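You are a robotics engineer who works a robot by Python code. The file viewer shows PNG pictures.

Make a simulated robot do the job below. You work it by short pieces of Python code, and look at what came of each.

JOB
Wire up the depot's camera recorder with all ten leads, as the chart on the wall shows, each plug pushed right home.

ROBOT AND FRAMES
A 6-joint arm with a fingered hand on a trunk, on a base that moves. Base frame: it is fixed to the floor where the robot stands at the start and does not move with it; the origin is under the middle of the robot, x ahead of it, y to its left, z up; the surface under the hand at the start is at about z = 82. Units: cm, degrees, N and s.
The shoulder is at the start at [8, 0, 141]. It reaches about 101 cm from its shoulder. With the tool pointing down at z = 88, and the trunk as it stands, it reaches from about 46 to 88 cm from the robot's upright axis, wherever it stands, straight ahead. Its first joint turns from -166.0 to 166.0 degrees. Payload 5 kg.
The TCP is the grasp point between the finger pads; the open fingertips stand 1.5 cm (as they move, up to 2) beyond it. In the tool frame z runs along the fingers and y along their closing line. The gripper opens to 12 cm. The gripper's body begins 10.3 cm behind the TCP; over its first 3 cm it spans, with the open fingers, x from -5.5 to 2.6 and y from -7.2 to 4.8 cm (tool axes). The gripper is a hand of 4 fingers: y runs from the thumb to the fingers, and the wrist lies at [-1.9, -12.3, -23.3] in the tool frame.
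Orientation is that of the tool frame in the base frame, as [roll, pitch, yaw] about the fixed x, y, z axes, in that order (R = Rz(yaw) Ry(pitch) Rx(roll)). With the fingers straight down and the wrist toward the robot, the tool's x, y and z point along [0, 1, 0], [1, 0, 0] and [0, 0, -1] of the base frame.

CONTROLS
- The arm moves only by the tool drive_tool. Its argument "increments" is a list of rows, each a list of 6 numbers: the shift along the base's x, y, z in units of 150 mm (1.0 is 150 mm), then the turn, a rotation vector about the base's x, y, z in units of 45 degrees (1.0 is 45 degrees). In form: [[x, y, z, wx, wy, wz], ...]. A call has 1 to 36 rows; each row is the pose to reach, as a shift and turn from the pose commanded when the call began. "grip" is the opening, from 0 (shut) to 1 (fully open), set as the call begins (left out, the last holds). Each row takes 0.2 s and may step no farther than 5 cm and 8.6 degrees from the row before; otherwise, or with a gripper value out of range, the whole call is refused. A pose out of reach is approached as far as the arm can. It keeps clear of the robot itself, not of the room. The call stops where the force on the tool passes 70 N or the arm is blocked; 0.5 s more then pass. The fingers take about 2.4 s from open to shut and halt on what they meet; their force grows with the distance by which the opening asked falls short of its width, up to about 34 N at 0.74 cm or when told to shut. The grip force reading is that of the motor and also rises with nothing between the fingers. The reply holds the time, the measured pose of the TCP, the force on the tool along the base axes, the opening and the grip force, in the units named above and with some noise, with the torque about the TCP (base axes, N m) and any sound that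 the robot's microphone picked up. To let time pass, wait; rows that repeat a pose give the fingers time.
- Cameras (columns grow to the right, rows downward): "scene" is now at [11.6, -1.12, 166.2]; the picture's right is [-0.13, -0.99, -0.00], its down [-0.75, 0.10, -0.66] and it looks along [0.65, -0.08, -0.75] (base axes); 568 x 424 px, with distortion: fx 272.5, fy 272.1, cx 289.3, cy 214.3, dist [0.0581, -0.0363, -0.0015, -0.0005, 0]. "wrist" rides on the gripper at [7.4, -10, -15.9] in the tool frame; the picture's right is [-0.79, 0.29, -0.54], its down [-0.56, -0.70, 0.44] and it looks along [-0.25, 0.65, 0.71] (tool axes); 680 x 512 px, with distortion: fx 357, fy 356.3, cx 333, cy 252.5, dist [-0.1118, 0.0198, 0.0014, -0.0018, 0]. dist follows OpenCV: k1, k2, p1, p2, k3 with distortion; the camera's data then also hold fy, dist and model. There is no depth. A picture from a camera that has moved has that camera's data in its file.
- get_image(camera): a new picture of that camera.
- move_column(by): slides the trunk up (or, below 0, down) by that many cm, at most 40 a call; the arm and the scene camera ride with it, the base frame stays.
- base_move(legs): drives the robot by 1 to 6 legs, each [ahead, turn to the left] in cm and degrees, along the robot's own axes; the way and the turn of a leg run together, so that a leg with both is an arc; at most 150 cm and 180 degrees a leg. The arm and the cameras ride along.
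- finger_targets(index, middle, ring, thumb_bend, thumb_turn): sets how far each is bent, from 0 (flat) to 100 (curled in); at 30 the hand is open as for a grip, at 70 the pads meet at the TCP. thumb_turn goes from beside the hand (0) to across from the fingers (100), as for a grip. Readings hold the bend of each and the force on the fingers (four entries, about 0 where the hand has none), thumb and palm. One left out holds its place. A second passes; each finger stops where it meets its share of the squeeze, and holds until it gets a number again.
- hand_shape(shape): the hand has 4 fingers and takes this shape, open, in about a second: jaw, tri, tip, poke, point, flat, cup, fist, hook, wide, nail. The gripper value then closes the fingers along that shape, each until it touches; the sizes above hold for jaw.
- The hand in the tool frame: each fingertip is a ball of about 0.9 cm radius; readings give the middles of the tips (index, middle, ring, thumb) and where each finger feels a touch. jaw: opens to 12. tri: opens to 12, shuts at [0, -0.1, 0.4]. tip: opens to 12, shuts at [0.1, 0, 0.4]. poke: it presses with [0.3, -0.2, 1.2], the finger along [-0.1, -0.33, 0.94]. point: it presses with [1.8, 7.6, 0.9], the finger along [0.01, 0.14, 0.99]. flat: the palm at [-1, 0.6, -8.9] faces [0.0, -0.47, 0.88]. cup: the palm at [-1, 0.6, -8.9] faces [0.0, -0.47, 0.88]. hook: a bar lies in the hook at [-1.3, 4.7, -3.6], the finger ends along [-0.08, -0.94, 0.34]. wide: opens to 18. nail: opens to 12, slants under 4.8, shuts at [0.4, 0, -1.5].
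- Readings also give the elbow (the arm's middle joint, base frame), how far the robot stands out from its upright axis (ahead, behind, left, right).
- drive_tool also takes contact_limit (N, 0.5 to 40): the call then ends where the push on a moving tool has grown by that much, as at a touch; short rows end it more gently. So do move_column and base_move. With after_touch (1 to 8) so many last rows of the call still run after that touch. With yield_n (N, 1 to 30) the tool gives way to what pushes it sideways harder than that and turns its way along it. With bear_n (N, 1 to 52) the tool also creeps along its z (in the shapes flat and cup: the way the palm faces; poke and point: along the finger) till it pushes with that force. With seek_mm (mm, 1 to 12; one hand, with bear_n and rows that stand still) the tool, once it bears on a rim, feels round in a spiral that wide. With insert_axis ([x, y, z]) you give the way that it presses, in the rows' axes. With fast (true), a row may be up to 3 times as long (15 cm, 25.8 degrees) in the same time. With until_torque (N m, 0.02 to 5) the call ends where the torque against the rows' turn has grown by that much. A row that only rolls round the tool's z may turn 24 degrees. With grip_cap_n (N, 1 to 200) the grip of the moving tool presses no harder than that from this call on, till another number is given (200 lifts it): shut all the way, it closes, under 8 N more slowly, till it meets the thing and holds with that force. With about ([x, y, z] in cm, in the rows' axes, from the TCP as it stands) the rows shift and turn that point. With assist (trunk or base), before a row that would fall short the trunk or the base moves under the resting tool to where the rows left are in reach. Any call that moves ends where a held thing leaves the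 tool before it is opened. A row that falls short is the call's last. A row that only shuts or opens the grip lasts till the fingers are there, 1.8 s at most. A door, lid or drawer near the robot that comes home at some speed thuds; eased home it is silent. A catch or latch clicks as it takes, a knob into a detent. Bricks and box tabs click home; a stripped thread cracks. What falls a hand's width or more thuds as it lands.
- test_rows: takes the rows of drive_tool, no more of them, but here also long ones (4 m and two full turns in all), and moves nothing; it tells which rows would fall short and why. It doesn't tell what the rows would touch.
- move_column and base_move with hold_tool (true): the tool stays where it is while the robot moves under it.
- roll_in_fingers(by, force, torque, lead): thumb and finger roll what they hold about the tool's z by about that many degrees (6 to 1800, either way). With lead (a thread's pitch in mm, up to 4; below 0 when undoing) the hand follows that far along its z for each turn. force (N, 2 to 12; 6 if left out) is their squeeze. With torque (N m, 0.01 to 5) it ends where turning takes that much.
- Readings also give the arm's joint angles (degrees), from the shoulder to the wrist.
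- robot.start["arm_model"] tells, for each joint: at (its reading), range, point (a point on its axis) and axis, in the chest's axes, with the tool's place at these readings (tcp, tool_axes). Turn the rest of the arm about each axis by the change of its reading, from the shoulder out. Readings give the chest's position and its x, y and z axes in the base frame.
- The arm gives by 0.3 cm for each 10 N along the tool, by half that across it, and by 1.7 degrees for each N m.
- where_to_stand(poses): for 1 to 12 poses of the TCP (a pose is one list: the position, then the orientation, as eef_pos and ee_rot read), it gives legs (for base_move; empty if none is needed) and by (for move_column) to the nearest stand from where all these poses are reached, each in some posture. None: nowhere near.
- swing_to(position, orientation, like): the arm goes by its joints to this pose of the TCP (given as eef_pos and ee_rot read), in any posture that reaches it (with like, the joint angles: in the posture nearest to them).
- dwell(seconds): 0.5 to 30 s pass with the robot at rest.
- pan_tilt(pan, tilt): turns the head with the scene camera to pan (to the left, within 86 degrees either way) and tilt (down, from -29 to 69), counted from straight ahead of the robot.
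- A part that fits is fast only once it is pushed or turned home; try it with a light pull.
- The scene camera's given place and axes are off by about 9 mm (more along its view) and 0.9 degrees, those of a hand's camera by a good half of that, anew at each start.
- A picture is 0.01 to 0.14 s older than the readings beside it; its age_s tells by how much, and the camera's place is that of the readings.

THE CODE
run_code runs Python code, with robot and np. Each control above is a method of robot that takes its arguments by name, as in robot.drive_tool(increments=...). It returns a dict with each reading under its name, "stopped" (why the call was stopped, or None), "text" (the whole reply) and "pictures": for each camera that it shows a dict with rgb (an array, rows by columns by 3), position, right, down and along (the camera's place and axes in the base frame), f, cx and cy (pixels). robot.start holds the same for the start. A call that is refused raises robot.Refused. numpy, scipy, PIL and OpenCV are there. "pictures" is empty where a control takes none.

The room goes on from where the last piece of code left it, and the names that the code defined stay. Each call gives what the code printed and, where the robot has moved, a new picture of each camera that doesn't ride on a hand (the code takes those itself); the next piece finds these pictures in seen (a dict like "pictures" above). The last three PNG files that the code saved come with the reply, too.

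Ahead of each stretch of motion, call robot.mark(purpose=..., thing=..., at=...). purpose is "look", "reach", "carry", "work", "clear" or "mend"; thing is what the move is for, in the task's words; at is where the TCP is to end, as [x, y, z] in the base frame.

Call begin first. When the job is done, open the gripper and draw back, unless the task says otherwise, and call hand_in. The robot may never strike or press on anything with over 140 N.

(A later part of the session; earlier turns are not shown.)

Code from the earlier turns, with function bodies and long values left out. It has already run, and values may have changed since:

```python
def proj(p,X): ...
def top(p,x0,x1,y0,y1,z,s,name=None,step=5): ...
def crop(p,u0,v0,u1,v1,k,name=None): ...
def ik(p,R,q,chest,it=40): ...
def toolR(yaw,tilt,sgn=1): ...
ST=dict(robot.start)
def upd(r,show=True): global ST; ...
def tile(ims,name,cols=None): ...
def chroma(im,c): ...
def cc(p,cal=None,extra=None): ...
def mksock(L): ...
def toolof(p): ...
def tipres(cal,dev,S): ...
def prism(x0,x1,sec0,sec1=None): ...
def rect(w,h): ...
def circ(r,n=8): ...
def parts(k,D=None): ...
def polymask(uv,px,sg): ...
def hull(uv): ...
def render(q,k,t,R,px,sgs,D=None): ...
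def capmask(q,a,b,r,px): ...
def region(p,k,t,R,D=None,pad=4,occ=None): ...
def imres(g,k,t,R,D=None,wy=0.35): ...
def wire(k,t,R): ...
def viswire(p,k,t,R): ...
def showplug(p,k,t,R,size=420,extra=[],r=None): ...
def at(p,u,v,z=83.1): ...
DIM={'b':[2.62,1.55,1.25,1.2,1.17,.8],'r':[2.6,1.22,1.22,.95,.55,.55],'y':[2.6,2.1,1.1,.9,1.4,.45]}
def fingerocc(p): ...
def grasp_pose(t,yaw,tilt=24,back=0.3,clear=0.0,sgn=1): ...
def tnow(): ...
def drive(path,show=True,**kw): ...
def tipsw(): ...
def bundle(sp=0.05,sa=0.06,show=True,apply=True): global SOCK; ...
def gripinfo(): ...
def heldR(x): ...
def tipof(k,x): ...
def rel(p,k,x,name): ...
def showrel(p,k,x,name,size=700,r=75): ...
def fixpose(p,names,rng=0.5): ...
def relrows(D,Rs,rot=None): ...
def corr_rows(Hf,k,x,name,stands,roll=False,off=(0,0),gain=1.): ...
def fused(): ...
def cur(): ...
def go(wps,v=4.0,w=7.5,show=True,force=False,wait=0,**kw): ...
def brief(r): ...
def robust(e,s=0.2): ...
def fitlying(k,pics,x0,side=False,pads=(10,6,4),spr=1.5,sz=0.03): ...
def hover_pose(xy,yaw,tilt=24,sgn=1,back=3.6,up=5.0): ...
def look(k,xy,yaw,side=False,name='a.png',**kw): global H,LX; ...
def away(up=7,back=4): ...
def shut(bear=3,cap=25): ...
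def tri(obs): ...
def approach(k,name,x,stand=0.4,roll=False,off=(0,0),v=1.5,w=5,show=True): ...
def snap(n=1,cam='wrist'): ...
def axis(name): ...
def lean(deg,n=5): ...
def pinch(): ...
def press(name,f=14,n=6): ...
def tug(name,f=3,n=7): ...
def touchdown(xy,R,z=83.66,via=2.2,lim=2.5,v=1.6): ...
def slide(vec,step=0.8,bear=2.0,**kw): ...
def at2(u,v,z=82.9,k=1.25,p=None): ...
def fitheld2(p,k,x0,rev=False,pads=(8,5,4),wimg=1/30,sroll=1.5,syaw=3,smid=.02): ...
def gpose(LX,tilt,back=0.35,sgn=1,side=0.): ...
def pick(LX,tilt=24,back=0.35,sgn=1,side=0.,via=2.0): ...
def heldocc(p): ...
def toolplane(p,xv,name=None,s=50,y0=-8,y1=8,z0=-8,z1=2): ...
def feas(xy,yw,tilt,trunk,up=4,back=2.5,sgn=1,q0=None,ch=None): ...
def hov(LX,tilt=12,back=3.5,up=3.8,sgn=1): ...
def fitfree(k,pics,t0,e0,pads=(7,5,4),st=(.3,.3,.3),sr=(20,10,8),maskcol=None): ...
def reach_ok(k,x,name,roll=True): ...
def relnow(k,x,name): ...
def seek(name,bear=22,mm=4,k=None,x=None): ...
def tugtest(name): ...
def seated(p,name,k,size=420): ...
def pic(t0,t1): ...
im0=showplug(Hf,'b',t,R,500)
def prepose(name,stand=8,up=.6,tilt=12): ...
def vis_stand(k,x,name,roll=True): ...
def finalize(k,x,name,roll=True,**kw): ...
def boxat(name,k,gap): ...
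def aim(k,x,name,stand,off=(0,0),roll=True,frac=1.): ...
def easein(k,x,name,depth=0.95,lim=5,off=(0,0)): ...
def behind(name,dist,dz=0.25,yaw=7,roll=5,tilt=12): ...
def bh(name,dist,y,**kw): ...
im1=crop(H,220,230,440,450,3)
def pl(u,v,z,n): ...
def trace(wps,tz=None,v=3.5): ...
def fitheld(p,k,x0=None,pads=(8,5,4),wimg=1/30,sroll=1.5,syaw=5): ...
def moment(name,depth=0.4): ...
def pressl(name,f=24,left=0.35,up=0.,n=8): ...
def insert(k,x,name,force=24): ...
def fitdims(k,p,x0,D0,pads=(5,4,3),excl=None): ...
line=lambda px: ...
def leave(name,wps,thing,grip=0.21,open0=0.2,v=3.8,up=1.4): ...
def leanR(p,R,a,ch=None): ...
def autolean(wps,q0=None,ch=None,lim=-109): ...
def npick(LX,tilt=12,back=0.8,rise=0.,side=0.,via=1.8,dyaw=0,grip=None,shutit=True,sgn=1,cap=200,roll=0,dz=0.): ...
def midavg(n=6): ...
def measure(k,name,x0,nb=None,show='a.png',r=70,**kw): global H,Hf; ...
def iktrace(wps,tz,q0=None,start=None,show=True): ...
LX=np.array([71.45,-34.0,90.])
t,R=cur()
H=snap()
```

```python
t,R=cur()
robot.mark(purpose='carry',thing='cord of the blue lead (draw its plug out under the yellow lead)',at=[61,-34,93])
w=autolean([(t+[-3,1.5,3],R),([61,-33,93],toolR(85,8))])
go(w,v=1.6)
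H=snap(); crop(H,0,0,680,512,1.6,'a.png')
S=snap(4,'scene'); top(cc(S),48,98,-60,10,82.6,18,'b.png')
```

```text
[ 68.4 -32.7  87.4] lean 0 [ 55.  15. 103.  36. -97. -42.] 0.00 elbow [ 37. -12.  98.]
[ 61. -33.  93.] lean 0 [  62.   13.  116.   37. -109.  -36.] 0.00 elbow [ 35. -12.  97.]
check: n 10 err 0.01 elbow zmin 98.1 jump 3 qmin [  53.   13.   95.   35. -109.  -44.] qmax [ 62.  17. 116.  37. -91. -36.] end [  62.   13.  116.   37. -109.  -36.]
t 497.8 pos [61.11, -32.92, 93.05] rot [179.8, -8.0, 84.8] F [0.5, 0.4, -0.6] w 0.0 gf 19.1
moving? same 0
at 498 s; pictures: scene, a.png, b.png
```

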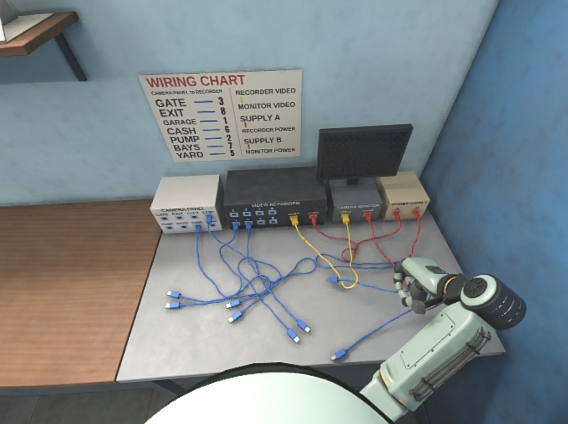

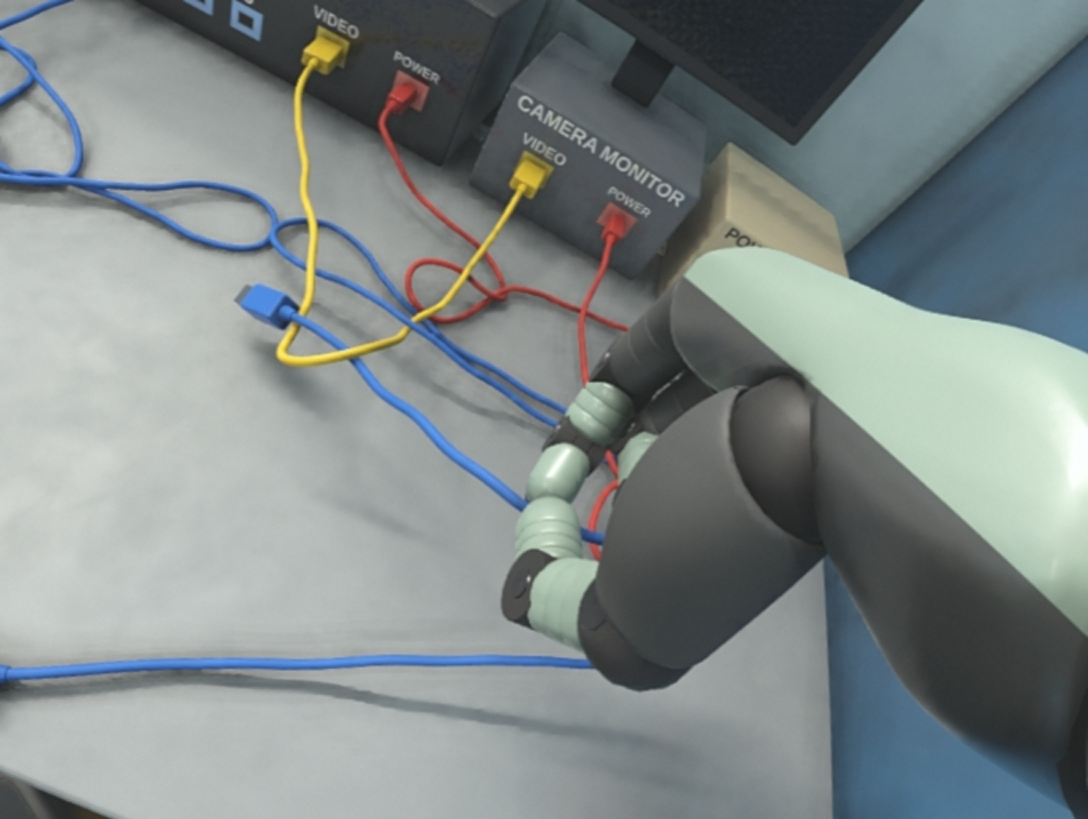

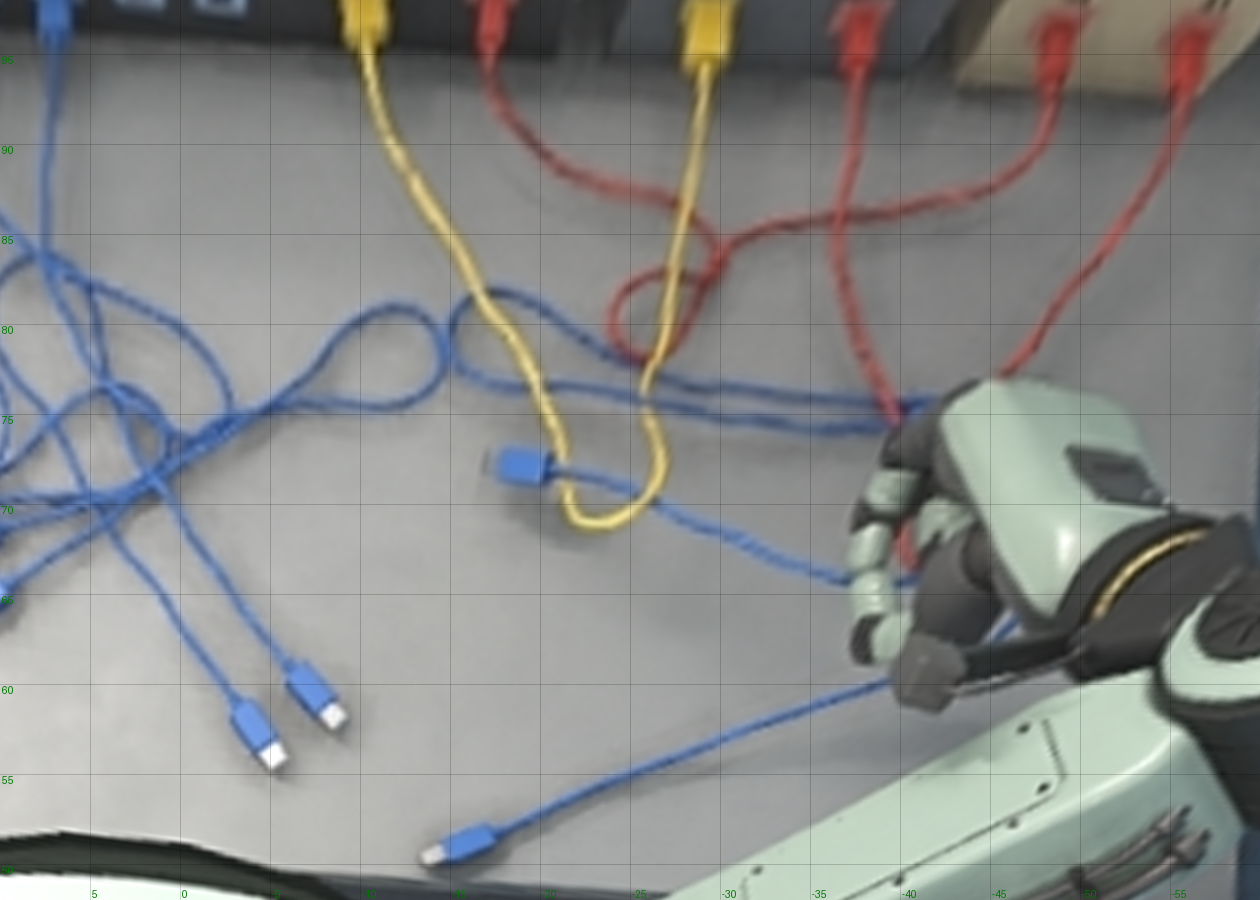

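```python
H=snap(); crop(H,130,120,370,300,5.5,'a.png')
q=cc(S); u,v=proj(q,np.array([73,-23,84.])).astype(int); crop(S,u-40,v-35,u+45,v+35,14,'b.png')
```

```text
moving? same 2
at 498 s; pictures: a.png, b.png
```

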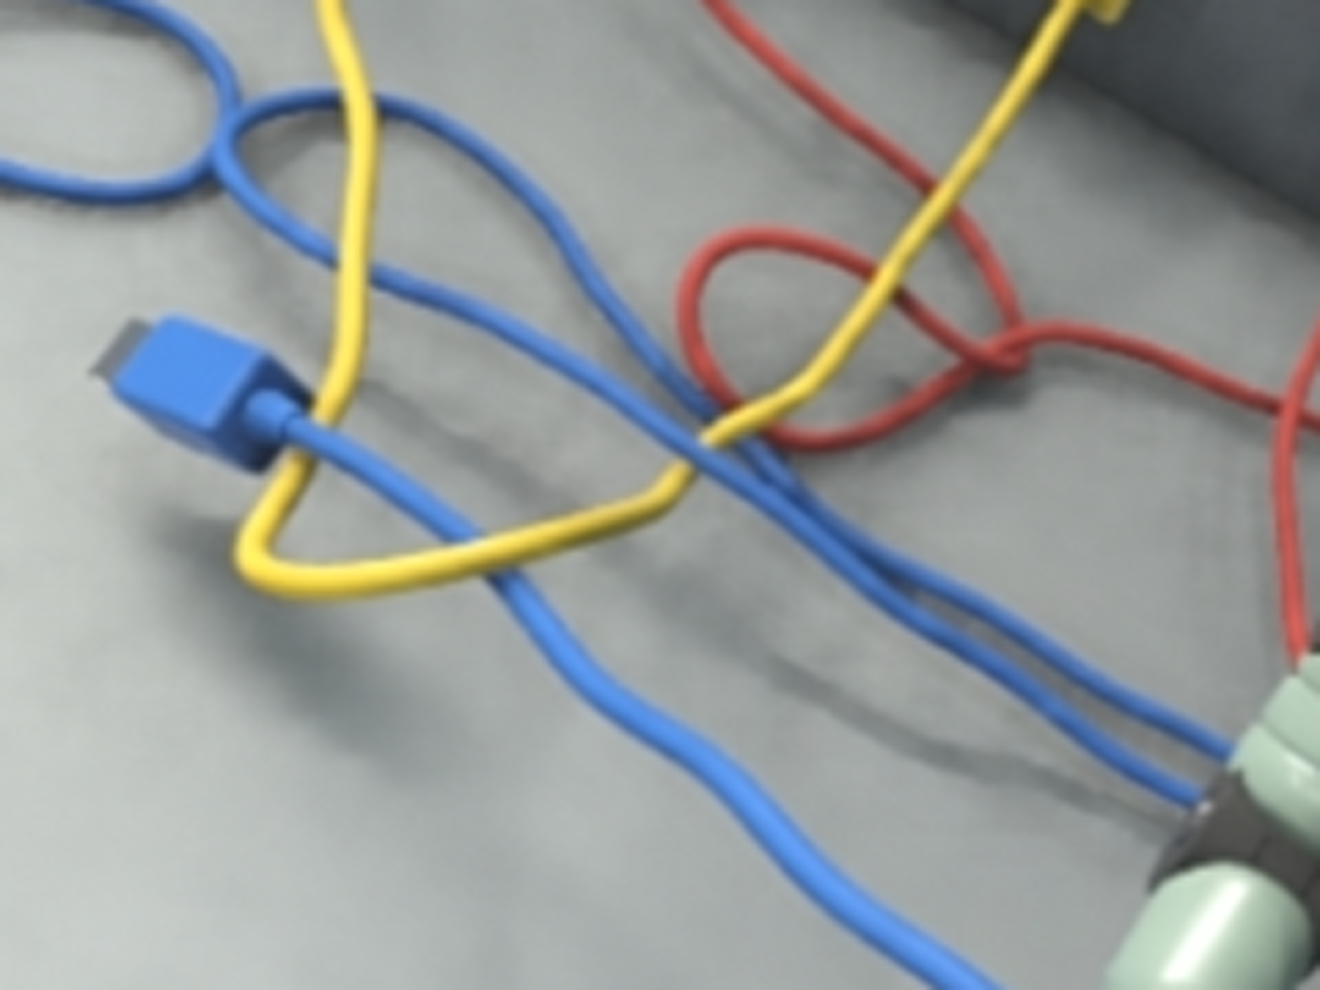

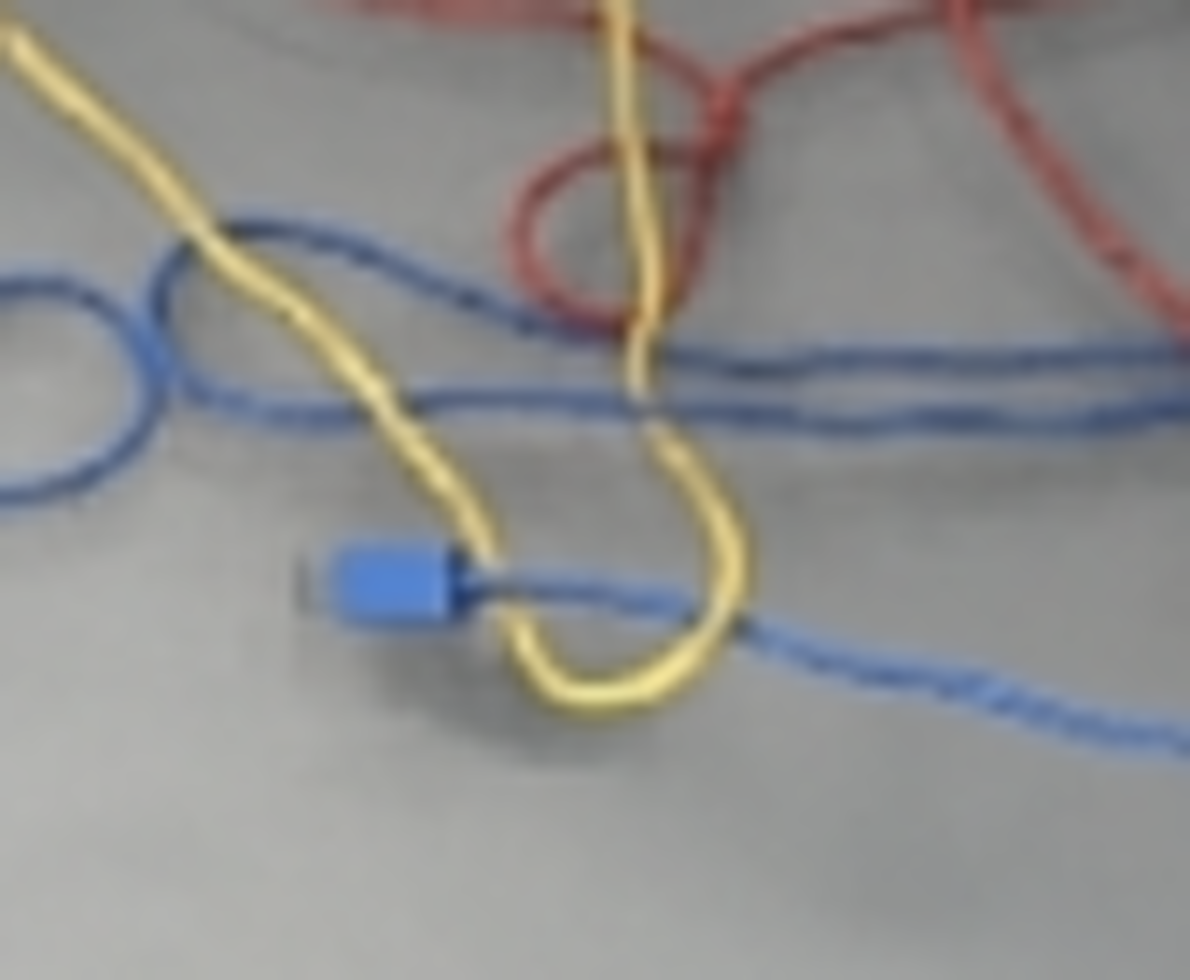

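```python
robot.mark(purpose='carry',thing='cord of the blue lead (draw its plug out under the yellow lead)',at=[65,-45,101])
w=autolean([([62.5,-39,96.5],toolR(80,8)),([65,-45,101],toolR(75,8))])
go(w,v=1.6)
H=snap(); crop(H,0,0,680,512,1.6,'a.png')
S=snap(4,'scene'); top(cc(S),44,98,-60,10,82.6,18,'b.png')
```

```text
[ 62.5 -39.   96.5] lean 3 [  64.   20.  112.   37. -107.  -34.] 0.00 elbow [ 37. -16.  99.]
[ 65. -45. 101.] lean 0 [  64.   32.  102.   34. -108.  -28.] 0.00 elbow [ 40. -22. 103.]
check: n 11 err 0.01 elbow zmin 101.2 jump 2 qmin [  63.   14.  102.   34. -109.  -36.] qmax [  64.   32.  116.   37. -107.  -28.] end [  64.   32.  102.   34. -108.  -28.]
t 500.8 pos [64.91, -45.09, 100.86] rot [-179.8, -8.2, 75.3] F [-0.4, 0.0, -0.5] w 0.0 gf 18.8
moving? same 0
at 502 s; pictures: scene, a.png, b.png
```

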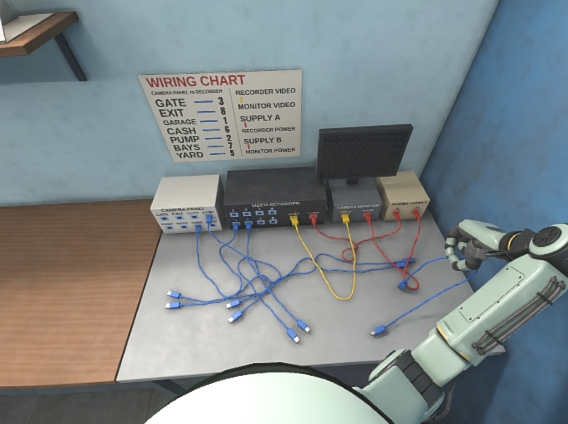

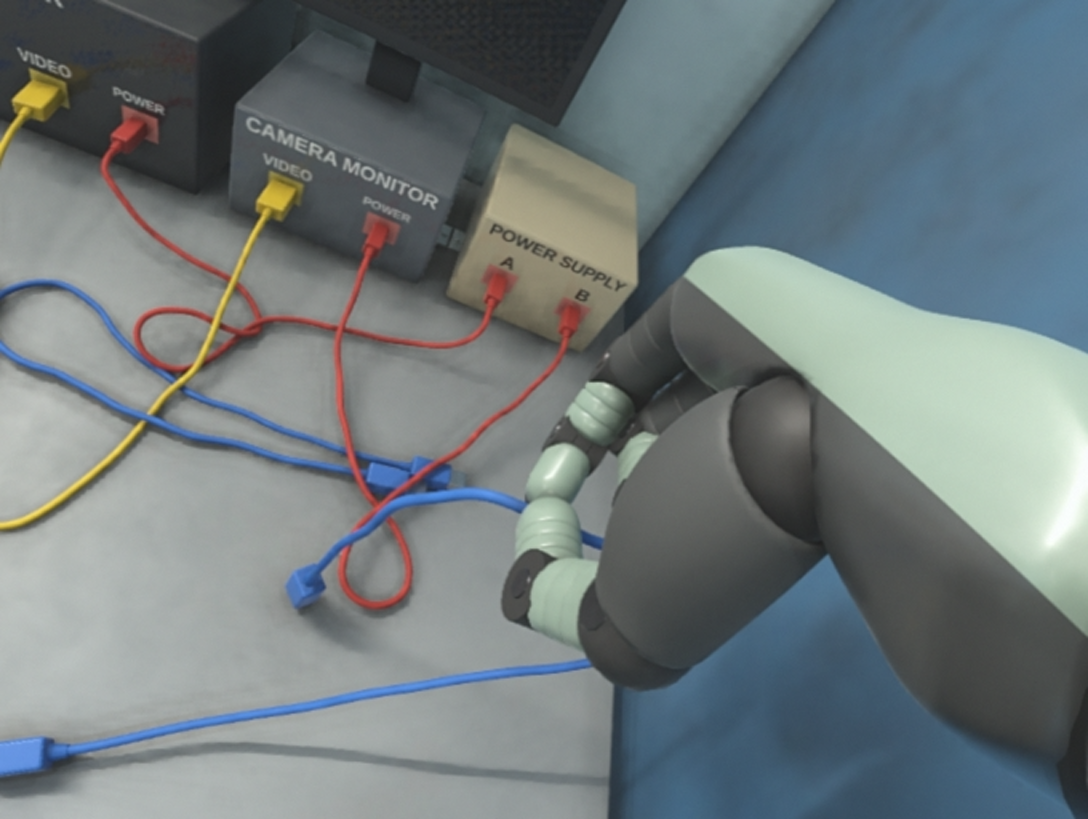

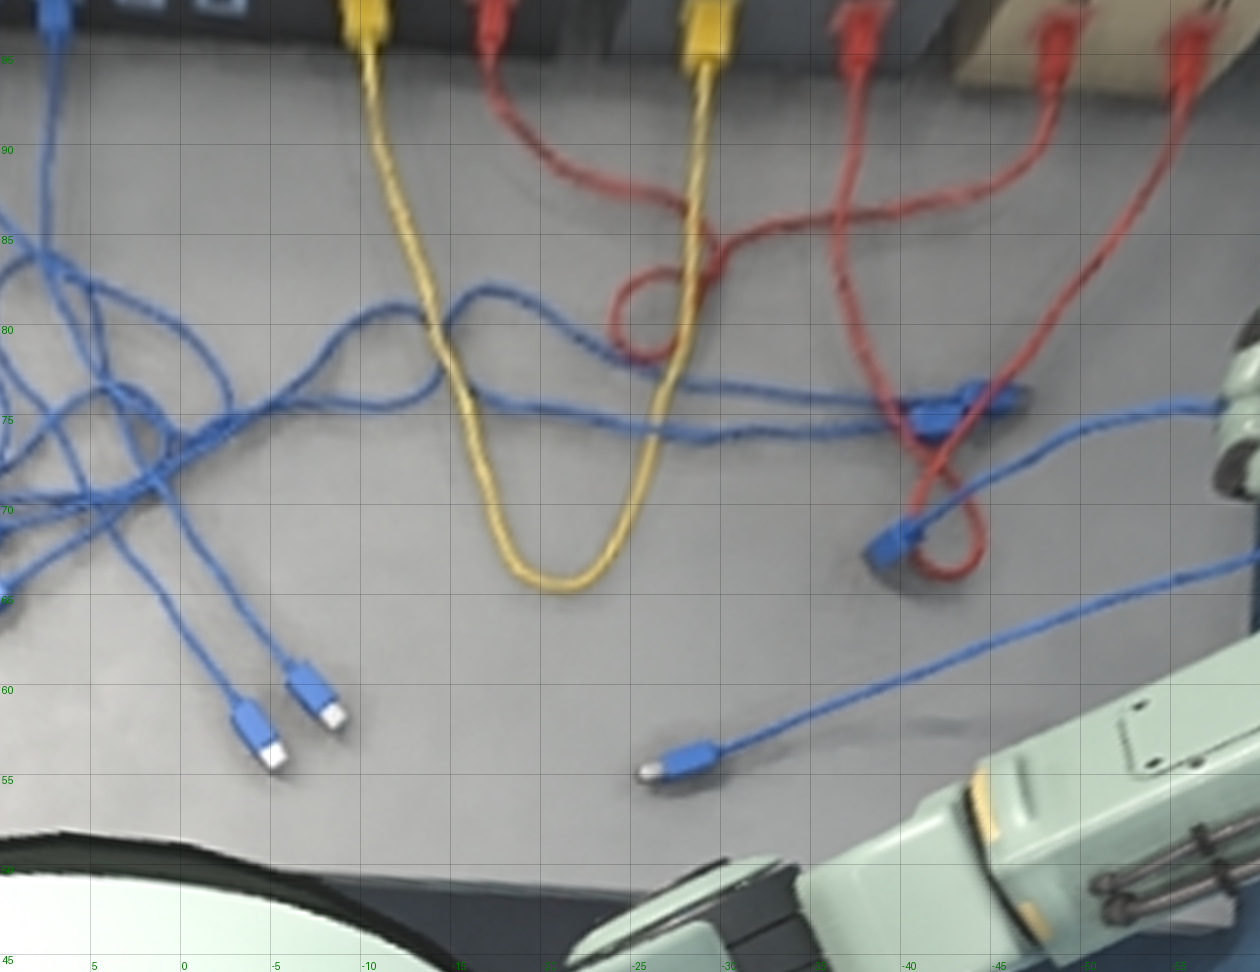

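```python
robot.mark(purpose='carry',thing='freed blue lead (lay it down)',at=[62,-45,82.2])
w=autolean([([62.8,-39,99.3],toolR(82,8)),([62,-40,93.5],toolR(88,8)),([62,-43.5,86.5],toolR(90,8)),([62,-45,82.3],toolR(90,8))])
go(w,v=1.8)
H=snap(); crop(H,0,0,680,512,1.6,'a.png')
S=snap(4,'scene'); top(cc(S),44,98,-60,10,82.6,18,'b.png')
```

```text
[ 62.8 -39.   99.3] lean 6 [  65.   22.  114.   39. -108.  -34.] 0.00 elbow [ 37. -17. 100.]
[ 62.  -40.   93.5] lean 0 [  65.   23.  103.   38. -108.  -43.] 0.01 elbow [ 37. -17. 100.]
[ 62.  -43.5  86.5] lean 0 [  67.   24.   88.   37. -100.  -54.] 0.00 elbow [ 37. -18. 100.]
[ 62.  -45.   82.3] lean 0 [ 67.  24.  80.  37. -94. -59.] 0.00 elbow [ 37. -19. 101.]
check: n 15 err 0.01 elbow zmin 100.9 jump 4 qmin [  64.   22.   80.   34. -110.  -59.] qmax [ 67.  31. 114.  39. -94. -29.] end [ 67.  24.  80.  37. -94. -59.]
t 505.3 pos [61.88, -44.99, 82.3] rot [-179.8, -8.3, 90.0] F [0.3, -0.4, 1.1] w 0.0 gf 19.2
at 505 s; pictures: scene, a.png, b.png
```

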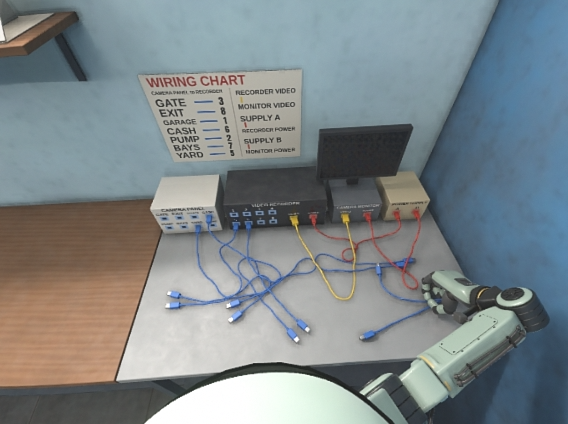

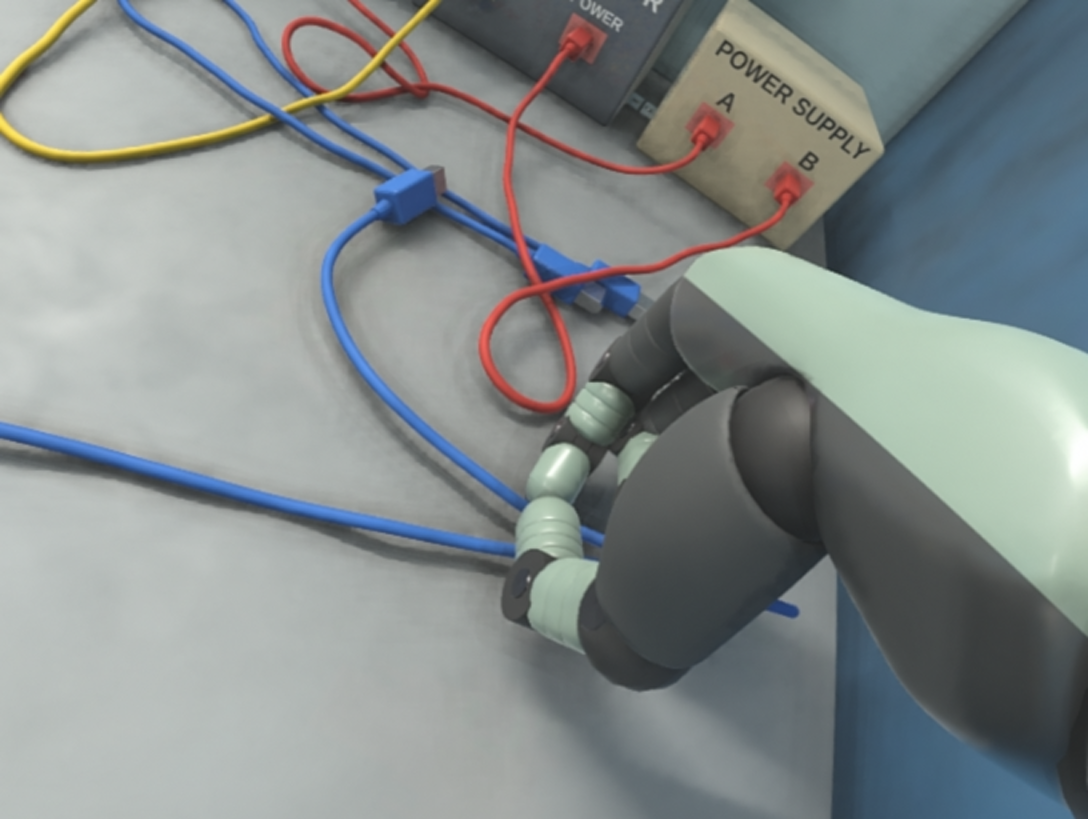

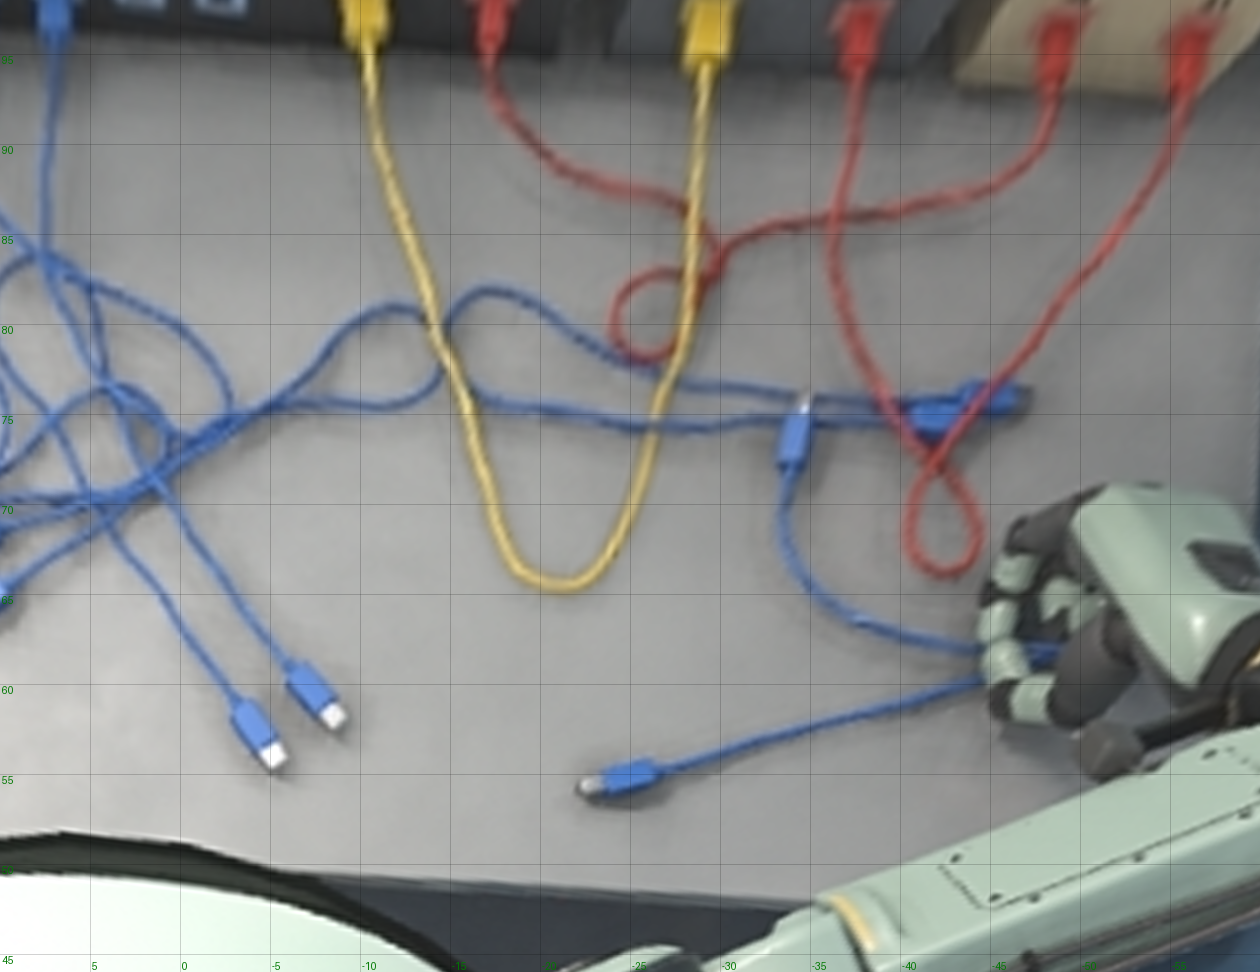

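```python
Hf=fixpose(H,[])
for sd in (False,True):
    xx,ps,cst=fitlying('b',[Hf],[73.5,-34.0,-10],side=sd,spr=8,sz=.15); print(sd,xx,cst)
    globals()['im%d'%sd]=showplug(Hf,'b',*ps,450)
S=snap(8,'scene'); q=cc(S); u,v=proj(q,np.array([54.8,-25,82.7])).astype(int)
tile([im0,im1,crop(S,u-15,v-15,u+15,v+15,15)],'a.png')
for sd in (False,True): print(sd,fitlying('b',[S],[54.8,-24.8,100],side=sd,spr=8,sz=.1,pads=(4,3))[::2])
crop(H,400,300,600,480,5,'b.png')
```

```text
fix [] [0. 0. 0. 0. 0. 0.] cam-eef [ 0.031 -0.077 -0.126]
False [ 73.925 -33.844 -12.098  -0.081  -4.095 -28.224] 4.559814956096588
True [ 73.579 -33.966 -15.795  -0.109  -5.048 -22.948] 4.396940595158081
False (array([ 54.691, -24.619, 102.264,  -0.001,   0.589,  -0.591]), np.float64(2.066572756916167))
True (array([ 54.634, -24.498, 102.855,   0.   ,   0.36 ,   0.455]), np.float64(1.8903404573479798))
at 505 s; pictures: a.png, b.png
```

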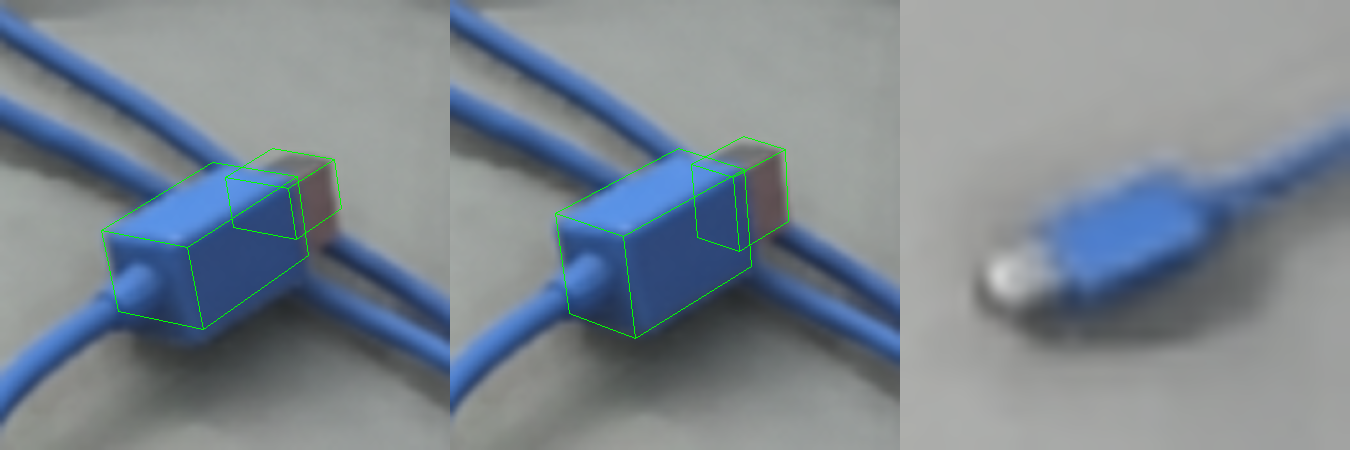

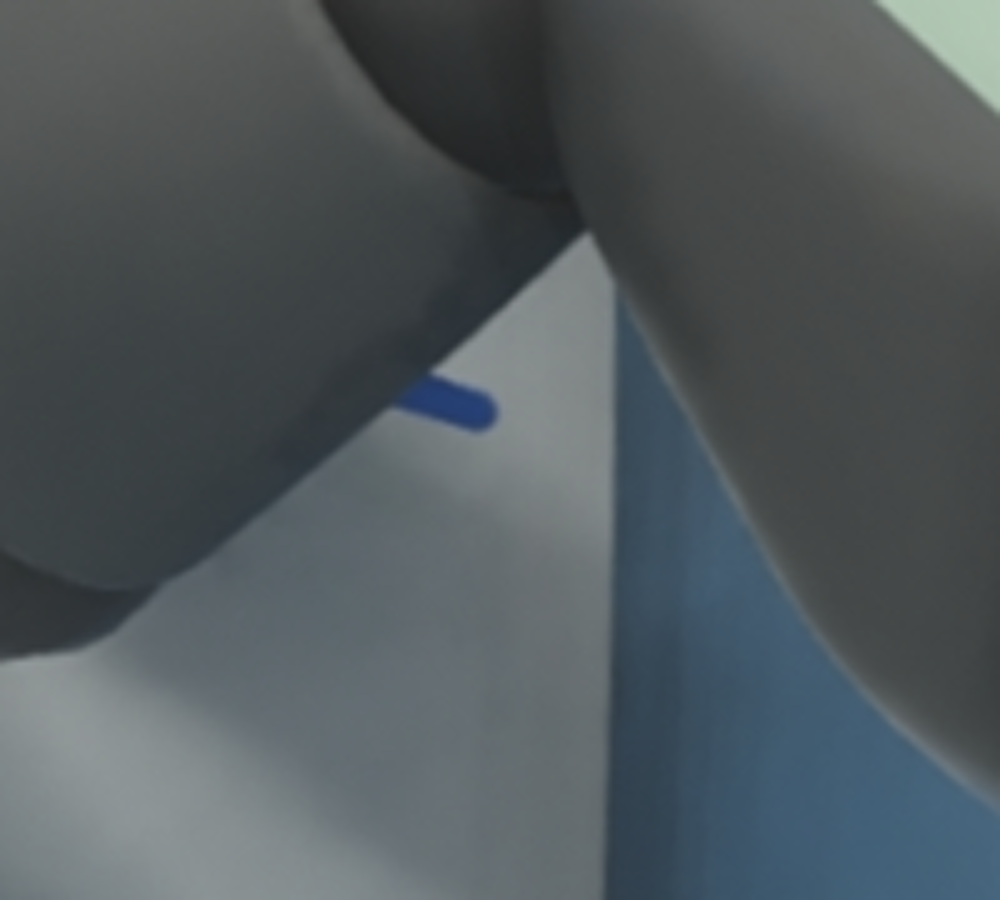

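```python
t,R=cur()
robot.mark(purpose='clear',thing='freed blue lead',at=[66,-38,90])
go([(t+[2.5,-1.0,0.1],R)],v=1.2)
upd(robot.drive_tool(increments=[[0]*6]*2,grip=0.14))
t,R=cur()
go([(t+[0,0,3],R),([66,-39,91],toolR(80,10))],v=2.2)
H=snap(); crop(H,0,0,680,512,1.6,'a.png')
S=snap(4,'scene'); top(cc(S),44,98,-60,10,82.6,18,'b.png')
```

```text
check: n 4 err 0.00 elbow zmin 101.7 jump 2 qmin [ 66.  25.  75.  36. -94. -59.] qmax [ 67.  28.  79.  37. -92. -58.] end [ 66.  28.  75.  36. -92. -58.]
t 506.4 pos [64.39, -46.1, 82.49] rot [-179.7, -8.3, 90.0] F [-0.1, -0.1, 0.0] w 0.0 gf 18.8
t 507.6 pos [64.37, -46.09, 82.5] rot [-179.8, -8.3, 89.9] F [-0.1, 0.1, -0.2] w 1.75 gf 0.0 | mean force [-0.06, 0.26, -0.03]
check: n 7 err 0.00 elbow zmin 100.2 jump 5 qmin [  61.   21.   76.   34. -100.  -57.] qmax [ 66.  28. 101.  37. -93. -35.] end [  61.   21.  101.   34. -100.  -35.]
t 509.4 pos [66.03, -38.96, 90.94] rot [179.9, -9.6, 80.0] F [0.3, -0.7, 0.0] w 1.77 gf 0.1
moving? same 1
at 509 s; pictures: scene, a.png, b.png
```

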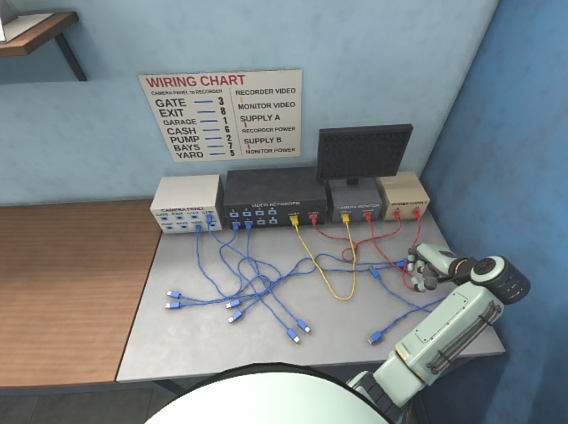

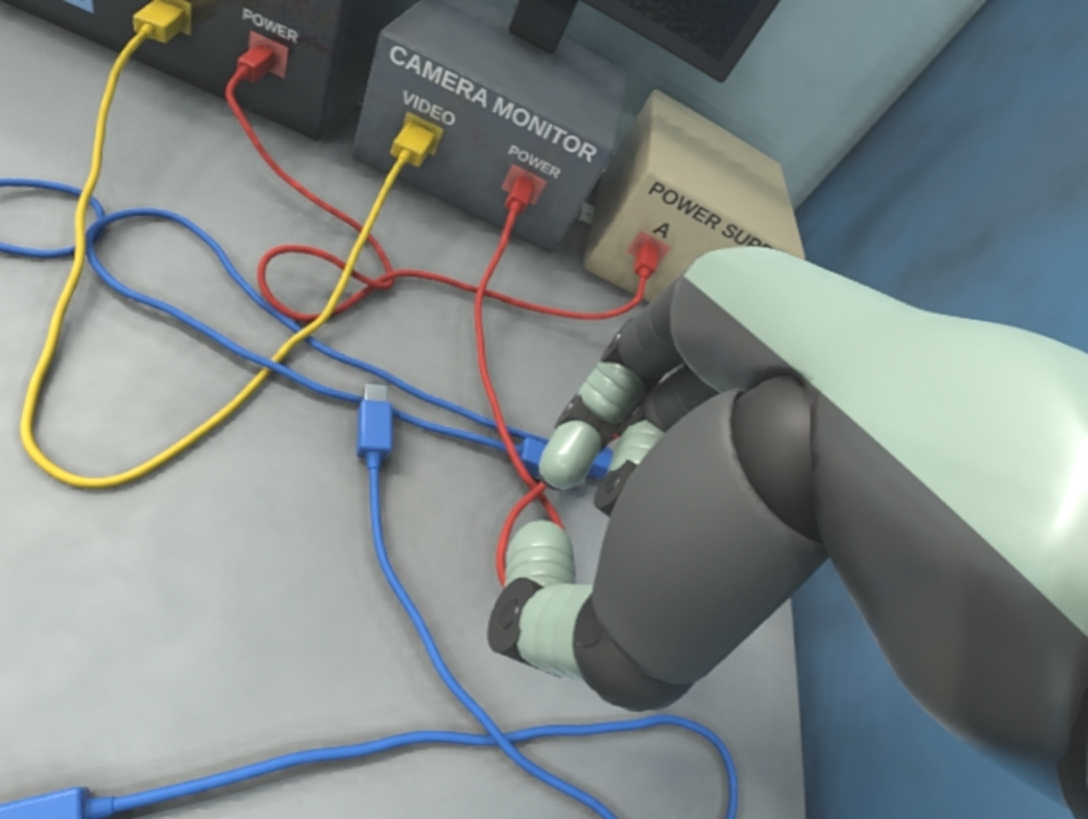

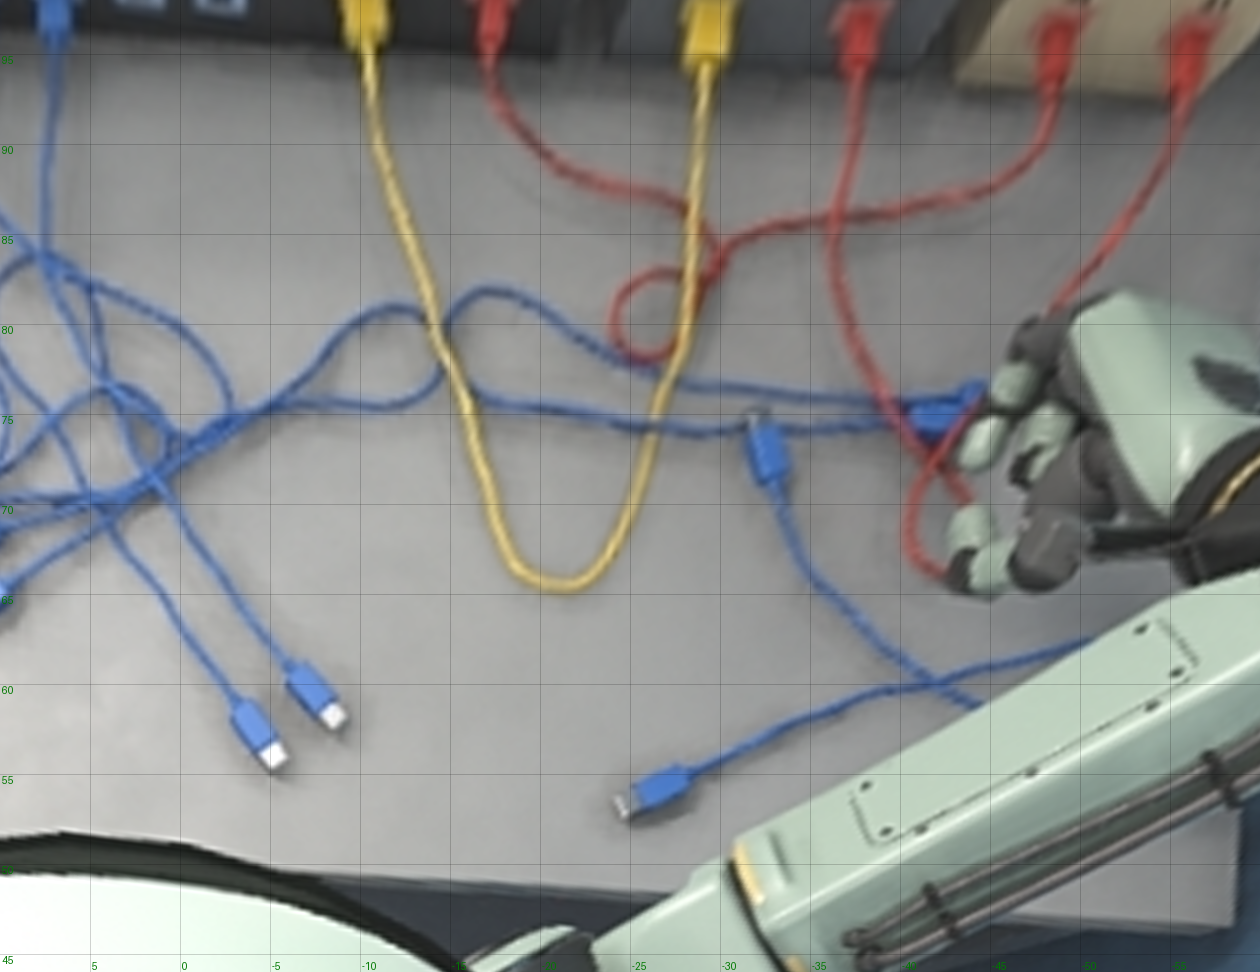

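```python
xg=np.r_[1.2,-.2,-.85,-13,6,0,DIM['b']]
q0=np.array([-10,35,65,-38,-100,100.])
for y0,hd in ((14,0),(18,0),(22,0),(18,10),(26,0)):
  for tz in (130,135):
    ch=np.array([21,y0,tz,hd],float); out=[]
    for n in ('PUMP','GATE','BAYS','EXIT','GARAGE','1','3','7','8'):
        q,e,_,_=ik(*aim('b',xg,n,-1.8),q0,ch,150); q2,e2,_,_=ik(*aim('b',xg,n,4),q0,ch,150)
        out.append('%s %d/%d%s'%(n,q[2],q2[4],'' if max(e,e2)<.1 else '!'))
    print(y0,hd,tz,' '.join(out))
```

```text
14 0 130 PUMP 26/-112 GATE 38/-115! BAYS 44/-114 EXIT 51/-115! GARAGE 60/-115! 1 73/-115! 3 77/-111 7 72/-106 8 73/-103
14 0 135 PUMP 16/-106! GATE 25/-112 BAYS 32/-108 EXIT 44/-114 GARAGE 54/-114 1 68/-110 3 72/-106 7 66/-100 8 67/-97
18 0 130 PUMP 40/-113 GATE 48/-115! BAYS 51/-113 EXIT 57/-115! GARAGE 64/-115! 1 75/-113 3 77/-109 7 72/-103 8 72/-100
18 0 135 PUMP 25/-107 GATE 40/-113 BAYS 42/-108 EXIT 51/-113 GARAGE 59/-113 1 70/-108 3 72/-103 7 66/-97 8 66/-95
22 0 130 PUMP 48/-113 GATE 55/-115! BAYS 57/-113 EXIT 62/-115! GARAGE 68/-115! 1 76/-111 3 76/-106 7 71/-101 8 70/-98
22 0 135 PUMP 38/-107 GATE 48/-113 BAYS 48/-107 EXIT 56/-113 GARAGE 62/-111 1 71/-106 3 71/-100 7 65/-95 8 64/-92
18 10 130 PUMP 42/-113 GATE 50/-115! BAYS 53/-113 EXIT 59/-115! GARAGE 65/-115! 1 75/-112 3 76/-108 7 72/-102 8 71/-99
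18 10 135 PUMP 30/-107 GATE 42/-113 BAYS 44/-107 EXIT 53/-113 GARAGE 60/-112 1 70/-107 3 72/-102 7 65/-96 8 65/-94
26 0 130 PUMP 54/-113 GATE 60/-115! BAYS 61/-111 EXIT 66/-115! GARAGE 70/-115! 1 76/-109 3 75/-103 7 70/-98 8 68/-95
26 0 135 PUMP 46/-107 GATE 54/-113 BAYS 53/-106 EXIT 61/-111 GARAGE 65/-110 1 71/-103 3 70/-98 7 63/-92 8 61/-89
at 509 s; pictures: none, as the robot has not moved
```

```python
L0=np.array([81.0,-20.0,58.]); hp,hR=hov(L0,8,back=2.8,up=4.5)
robot.mark(purpose='reach',thing='cord of the second blue lead woven through the yellow loop',at=[float(v) for v in hp])
go([(hp+[-3,-4,3.5],toolR(65,9)),(hp,hR)],v=3,grip=0.09)
H=snap(); Hf=fixpose(H,[]); tile([crop(H,0,0,680,512,1.25),top(cc(Hf),73,87,-26,-12,82.32,45.7,step=1)],'a.png')
iktrace([([81,-20,81.4],toolR(58,8)),([79,-22,92],toolR(70,8)),([76,-20,112],leanR([76,-20,112],toolR(110,8),25)),([66,-17,102],leanR([66,-17,102],toolR(150,8),15)),([57,-14,82.3],toolR(165,8))],136)
```

```text
check: n 9 err 0.00 elbow zmin 96.5 jump 6 qmin [ 29.   9. 103.   5. -99. -33.] qmax [ 59.  19. 111.  33. -80.   6.] end [ 29.   9. 108.   5. -80.   6.]
t 511.6 pos [79.1, -22.83, 86.03] rot [-179.8, -7.9, 58.1] F [0.5, -0.5, -0.7] w 1.13 gf 0.1
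moving? same 2
fix [] [0. 0. 0. 0. 0. 0.] cam-eef [-0.1    0.117  0.148]
136 [ 81.  -20.   81.4] [ 25.   8. 102.   2. -72.  10.] 0.00 elbow [38. -4. 96.]
136 [ 79. -22.  92.] [ 32.  14. 113.  13. -91.  -4.] 0.00 elbow [41. -7. 97.]
136 [ 76. -20. 112.] [  42.   25.  130.   47. -108.  -32.] 0.00 elbow [ 45. -14. 101.]
136 [ 66. -17. 102.] [  45.   22.  124.   60. -115.  -59.] 10.20 elbow [ 42. -13. 100.]
136 [ 57.  -14.   82.3] [  43.    6.  108.   40. -115.  -93.] 9.78 elbow [35. -5. 96.]
at 512 s; pictures: scene, a.png
```

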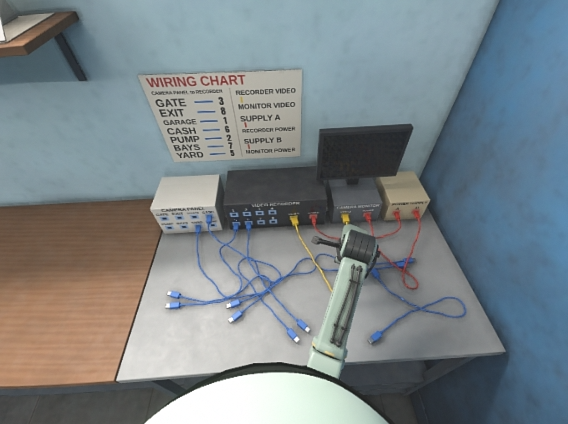

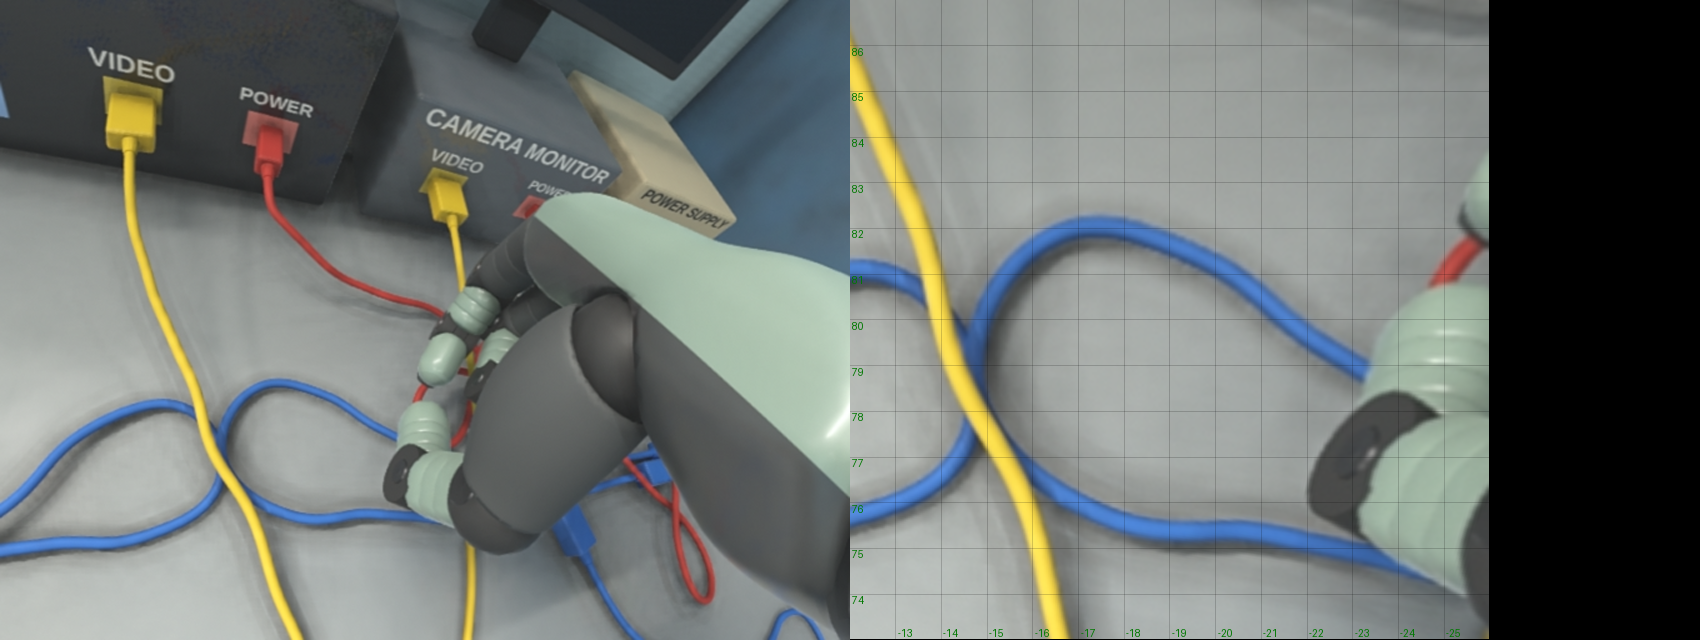

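```python
LX=np.array([81.3,-19.9,58.])
ok=npick(LX,8,back=0,roll=0,via=1.8,cap=14,dz=-.05)
if ok:
    t,R=cur()
    robot.mark(purpose='carry',thing='cord of the blue lead (draw its plug out under the yellow lead)',at=[79,-22,91])
    go([(t+[-.2,-.3,2.5],R),([79.5,-22,91],toolR(68,8))],v=1.4)
H=snap(); crop(H,0,0,680,512,1.6,'a.png')
S=snap(4,'scene'); top(cc(S),44,98,-60,10,82.6,18,'b.png')
```

```text
t 515.6 pos [81.41, -20.03, 81.44] rot [179.7, -8.1, 58.3] F [-0.9, 0.5, 1.3] w 1.11 gf 0.1 | touch [None, None, None, [-0.16, -0.83, -0.68]] | STOP stopped in row 10: the force on the tool changed by as much as was asked; the commanded po
off [ 0.203 -0.015  0.054]
t 517.5 pos [81.42, -20.07, 81.48] rot [179.6, -8.1, 58.4] F [0.8, -0.2, 2.9] w 0.02 gf 14.1 | mean force [0.15, -0.79, 3.18] | touch [[0.38, 0.58, -0.42], None, None, [-0.19, -0.21, -0.53]]
[0.68, 0.73, -1.48] [0.33, -0.91, -1.7]
plug centre expected in tool [ 0.271 -0.165 -1.274]
check: n 9 err 0.01 elbow zmin 96.4 jump 2 qmin [ 25.   8. 102.   2. -89.  -3.] qmax [ 31.  14. 112.  12. -73.  10.] end [ 31.  14. 112.  12. -89.  -3.]
t 519.6 pos [79.47, -21.95, 90.93] rot [180.0, -8.2, 67.6] F [-0.3, -0.3, 0.0] w 0.02 gf 6.0
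moving? same 0
at 520 s; pictures: scene, a.png, b.png
```

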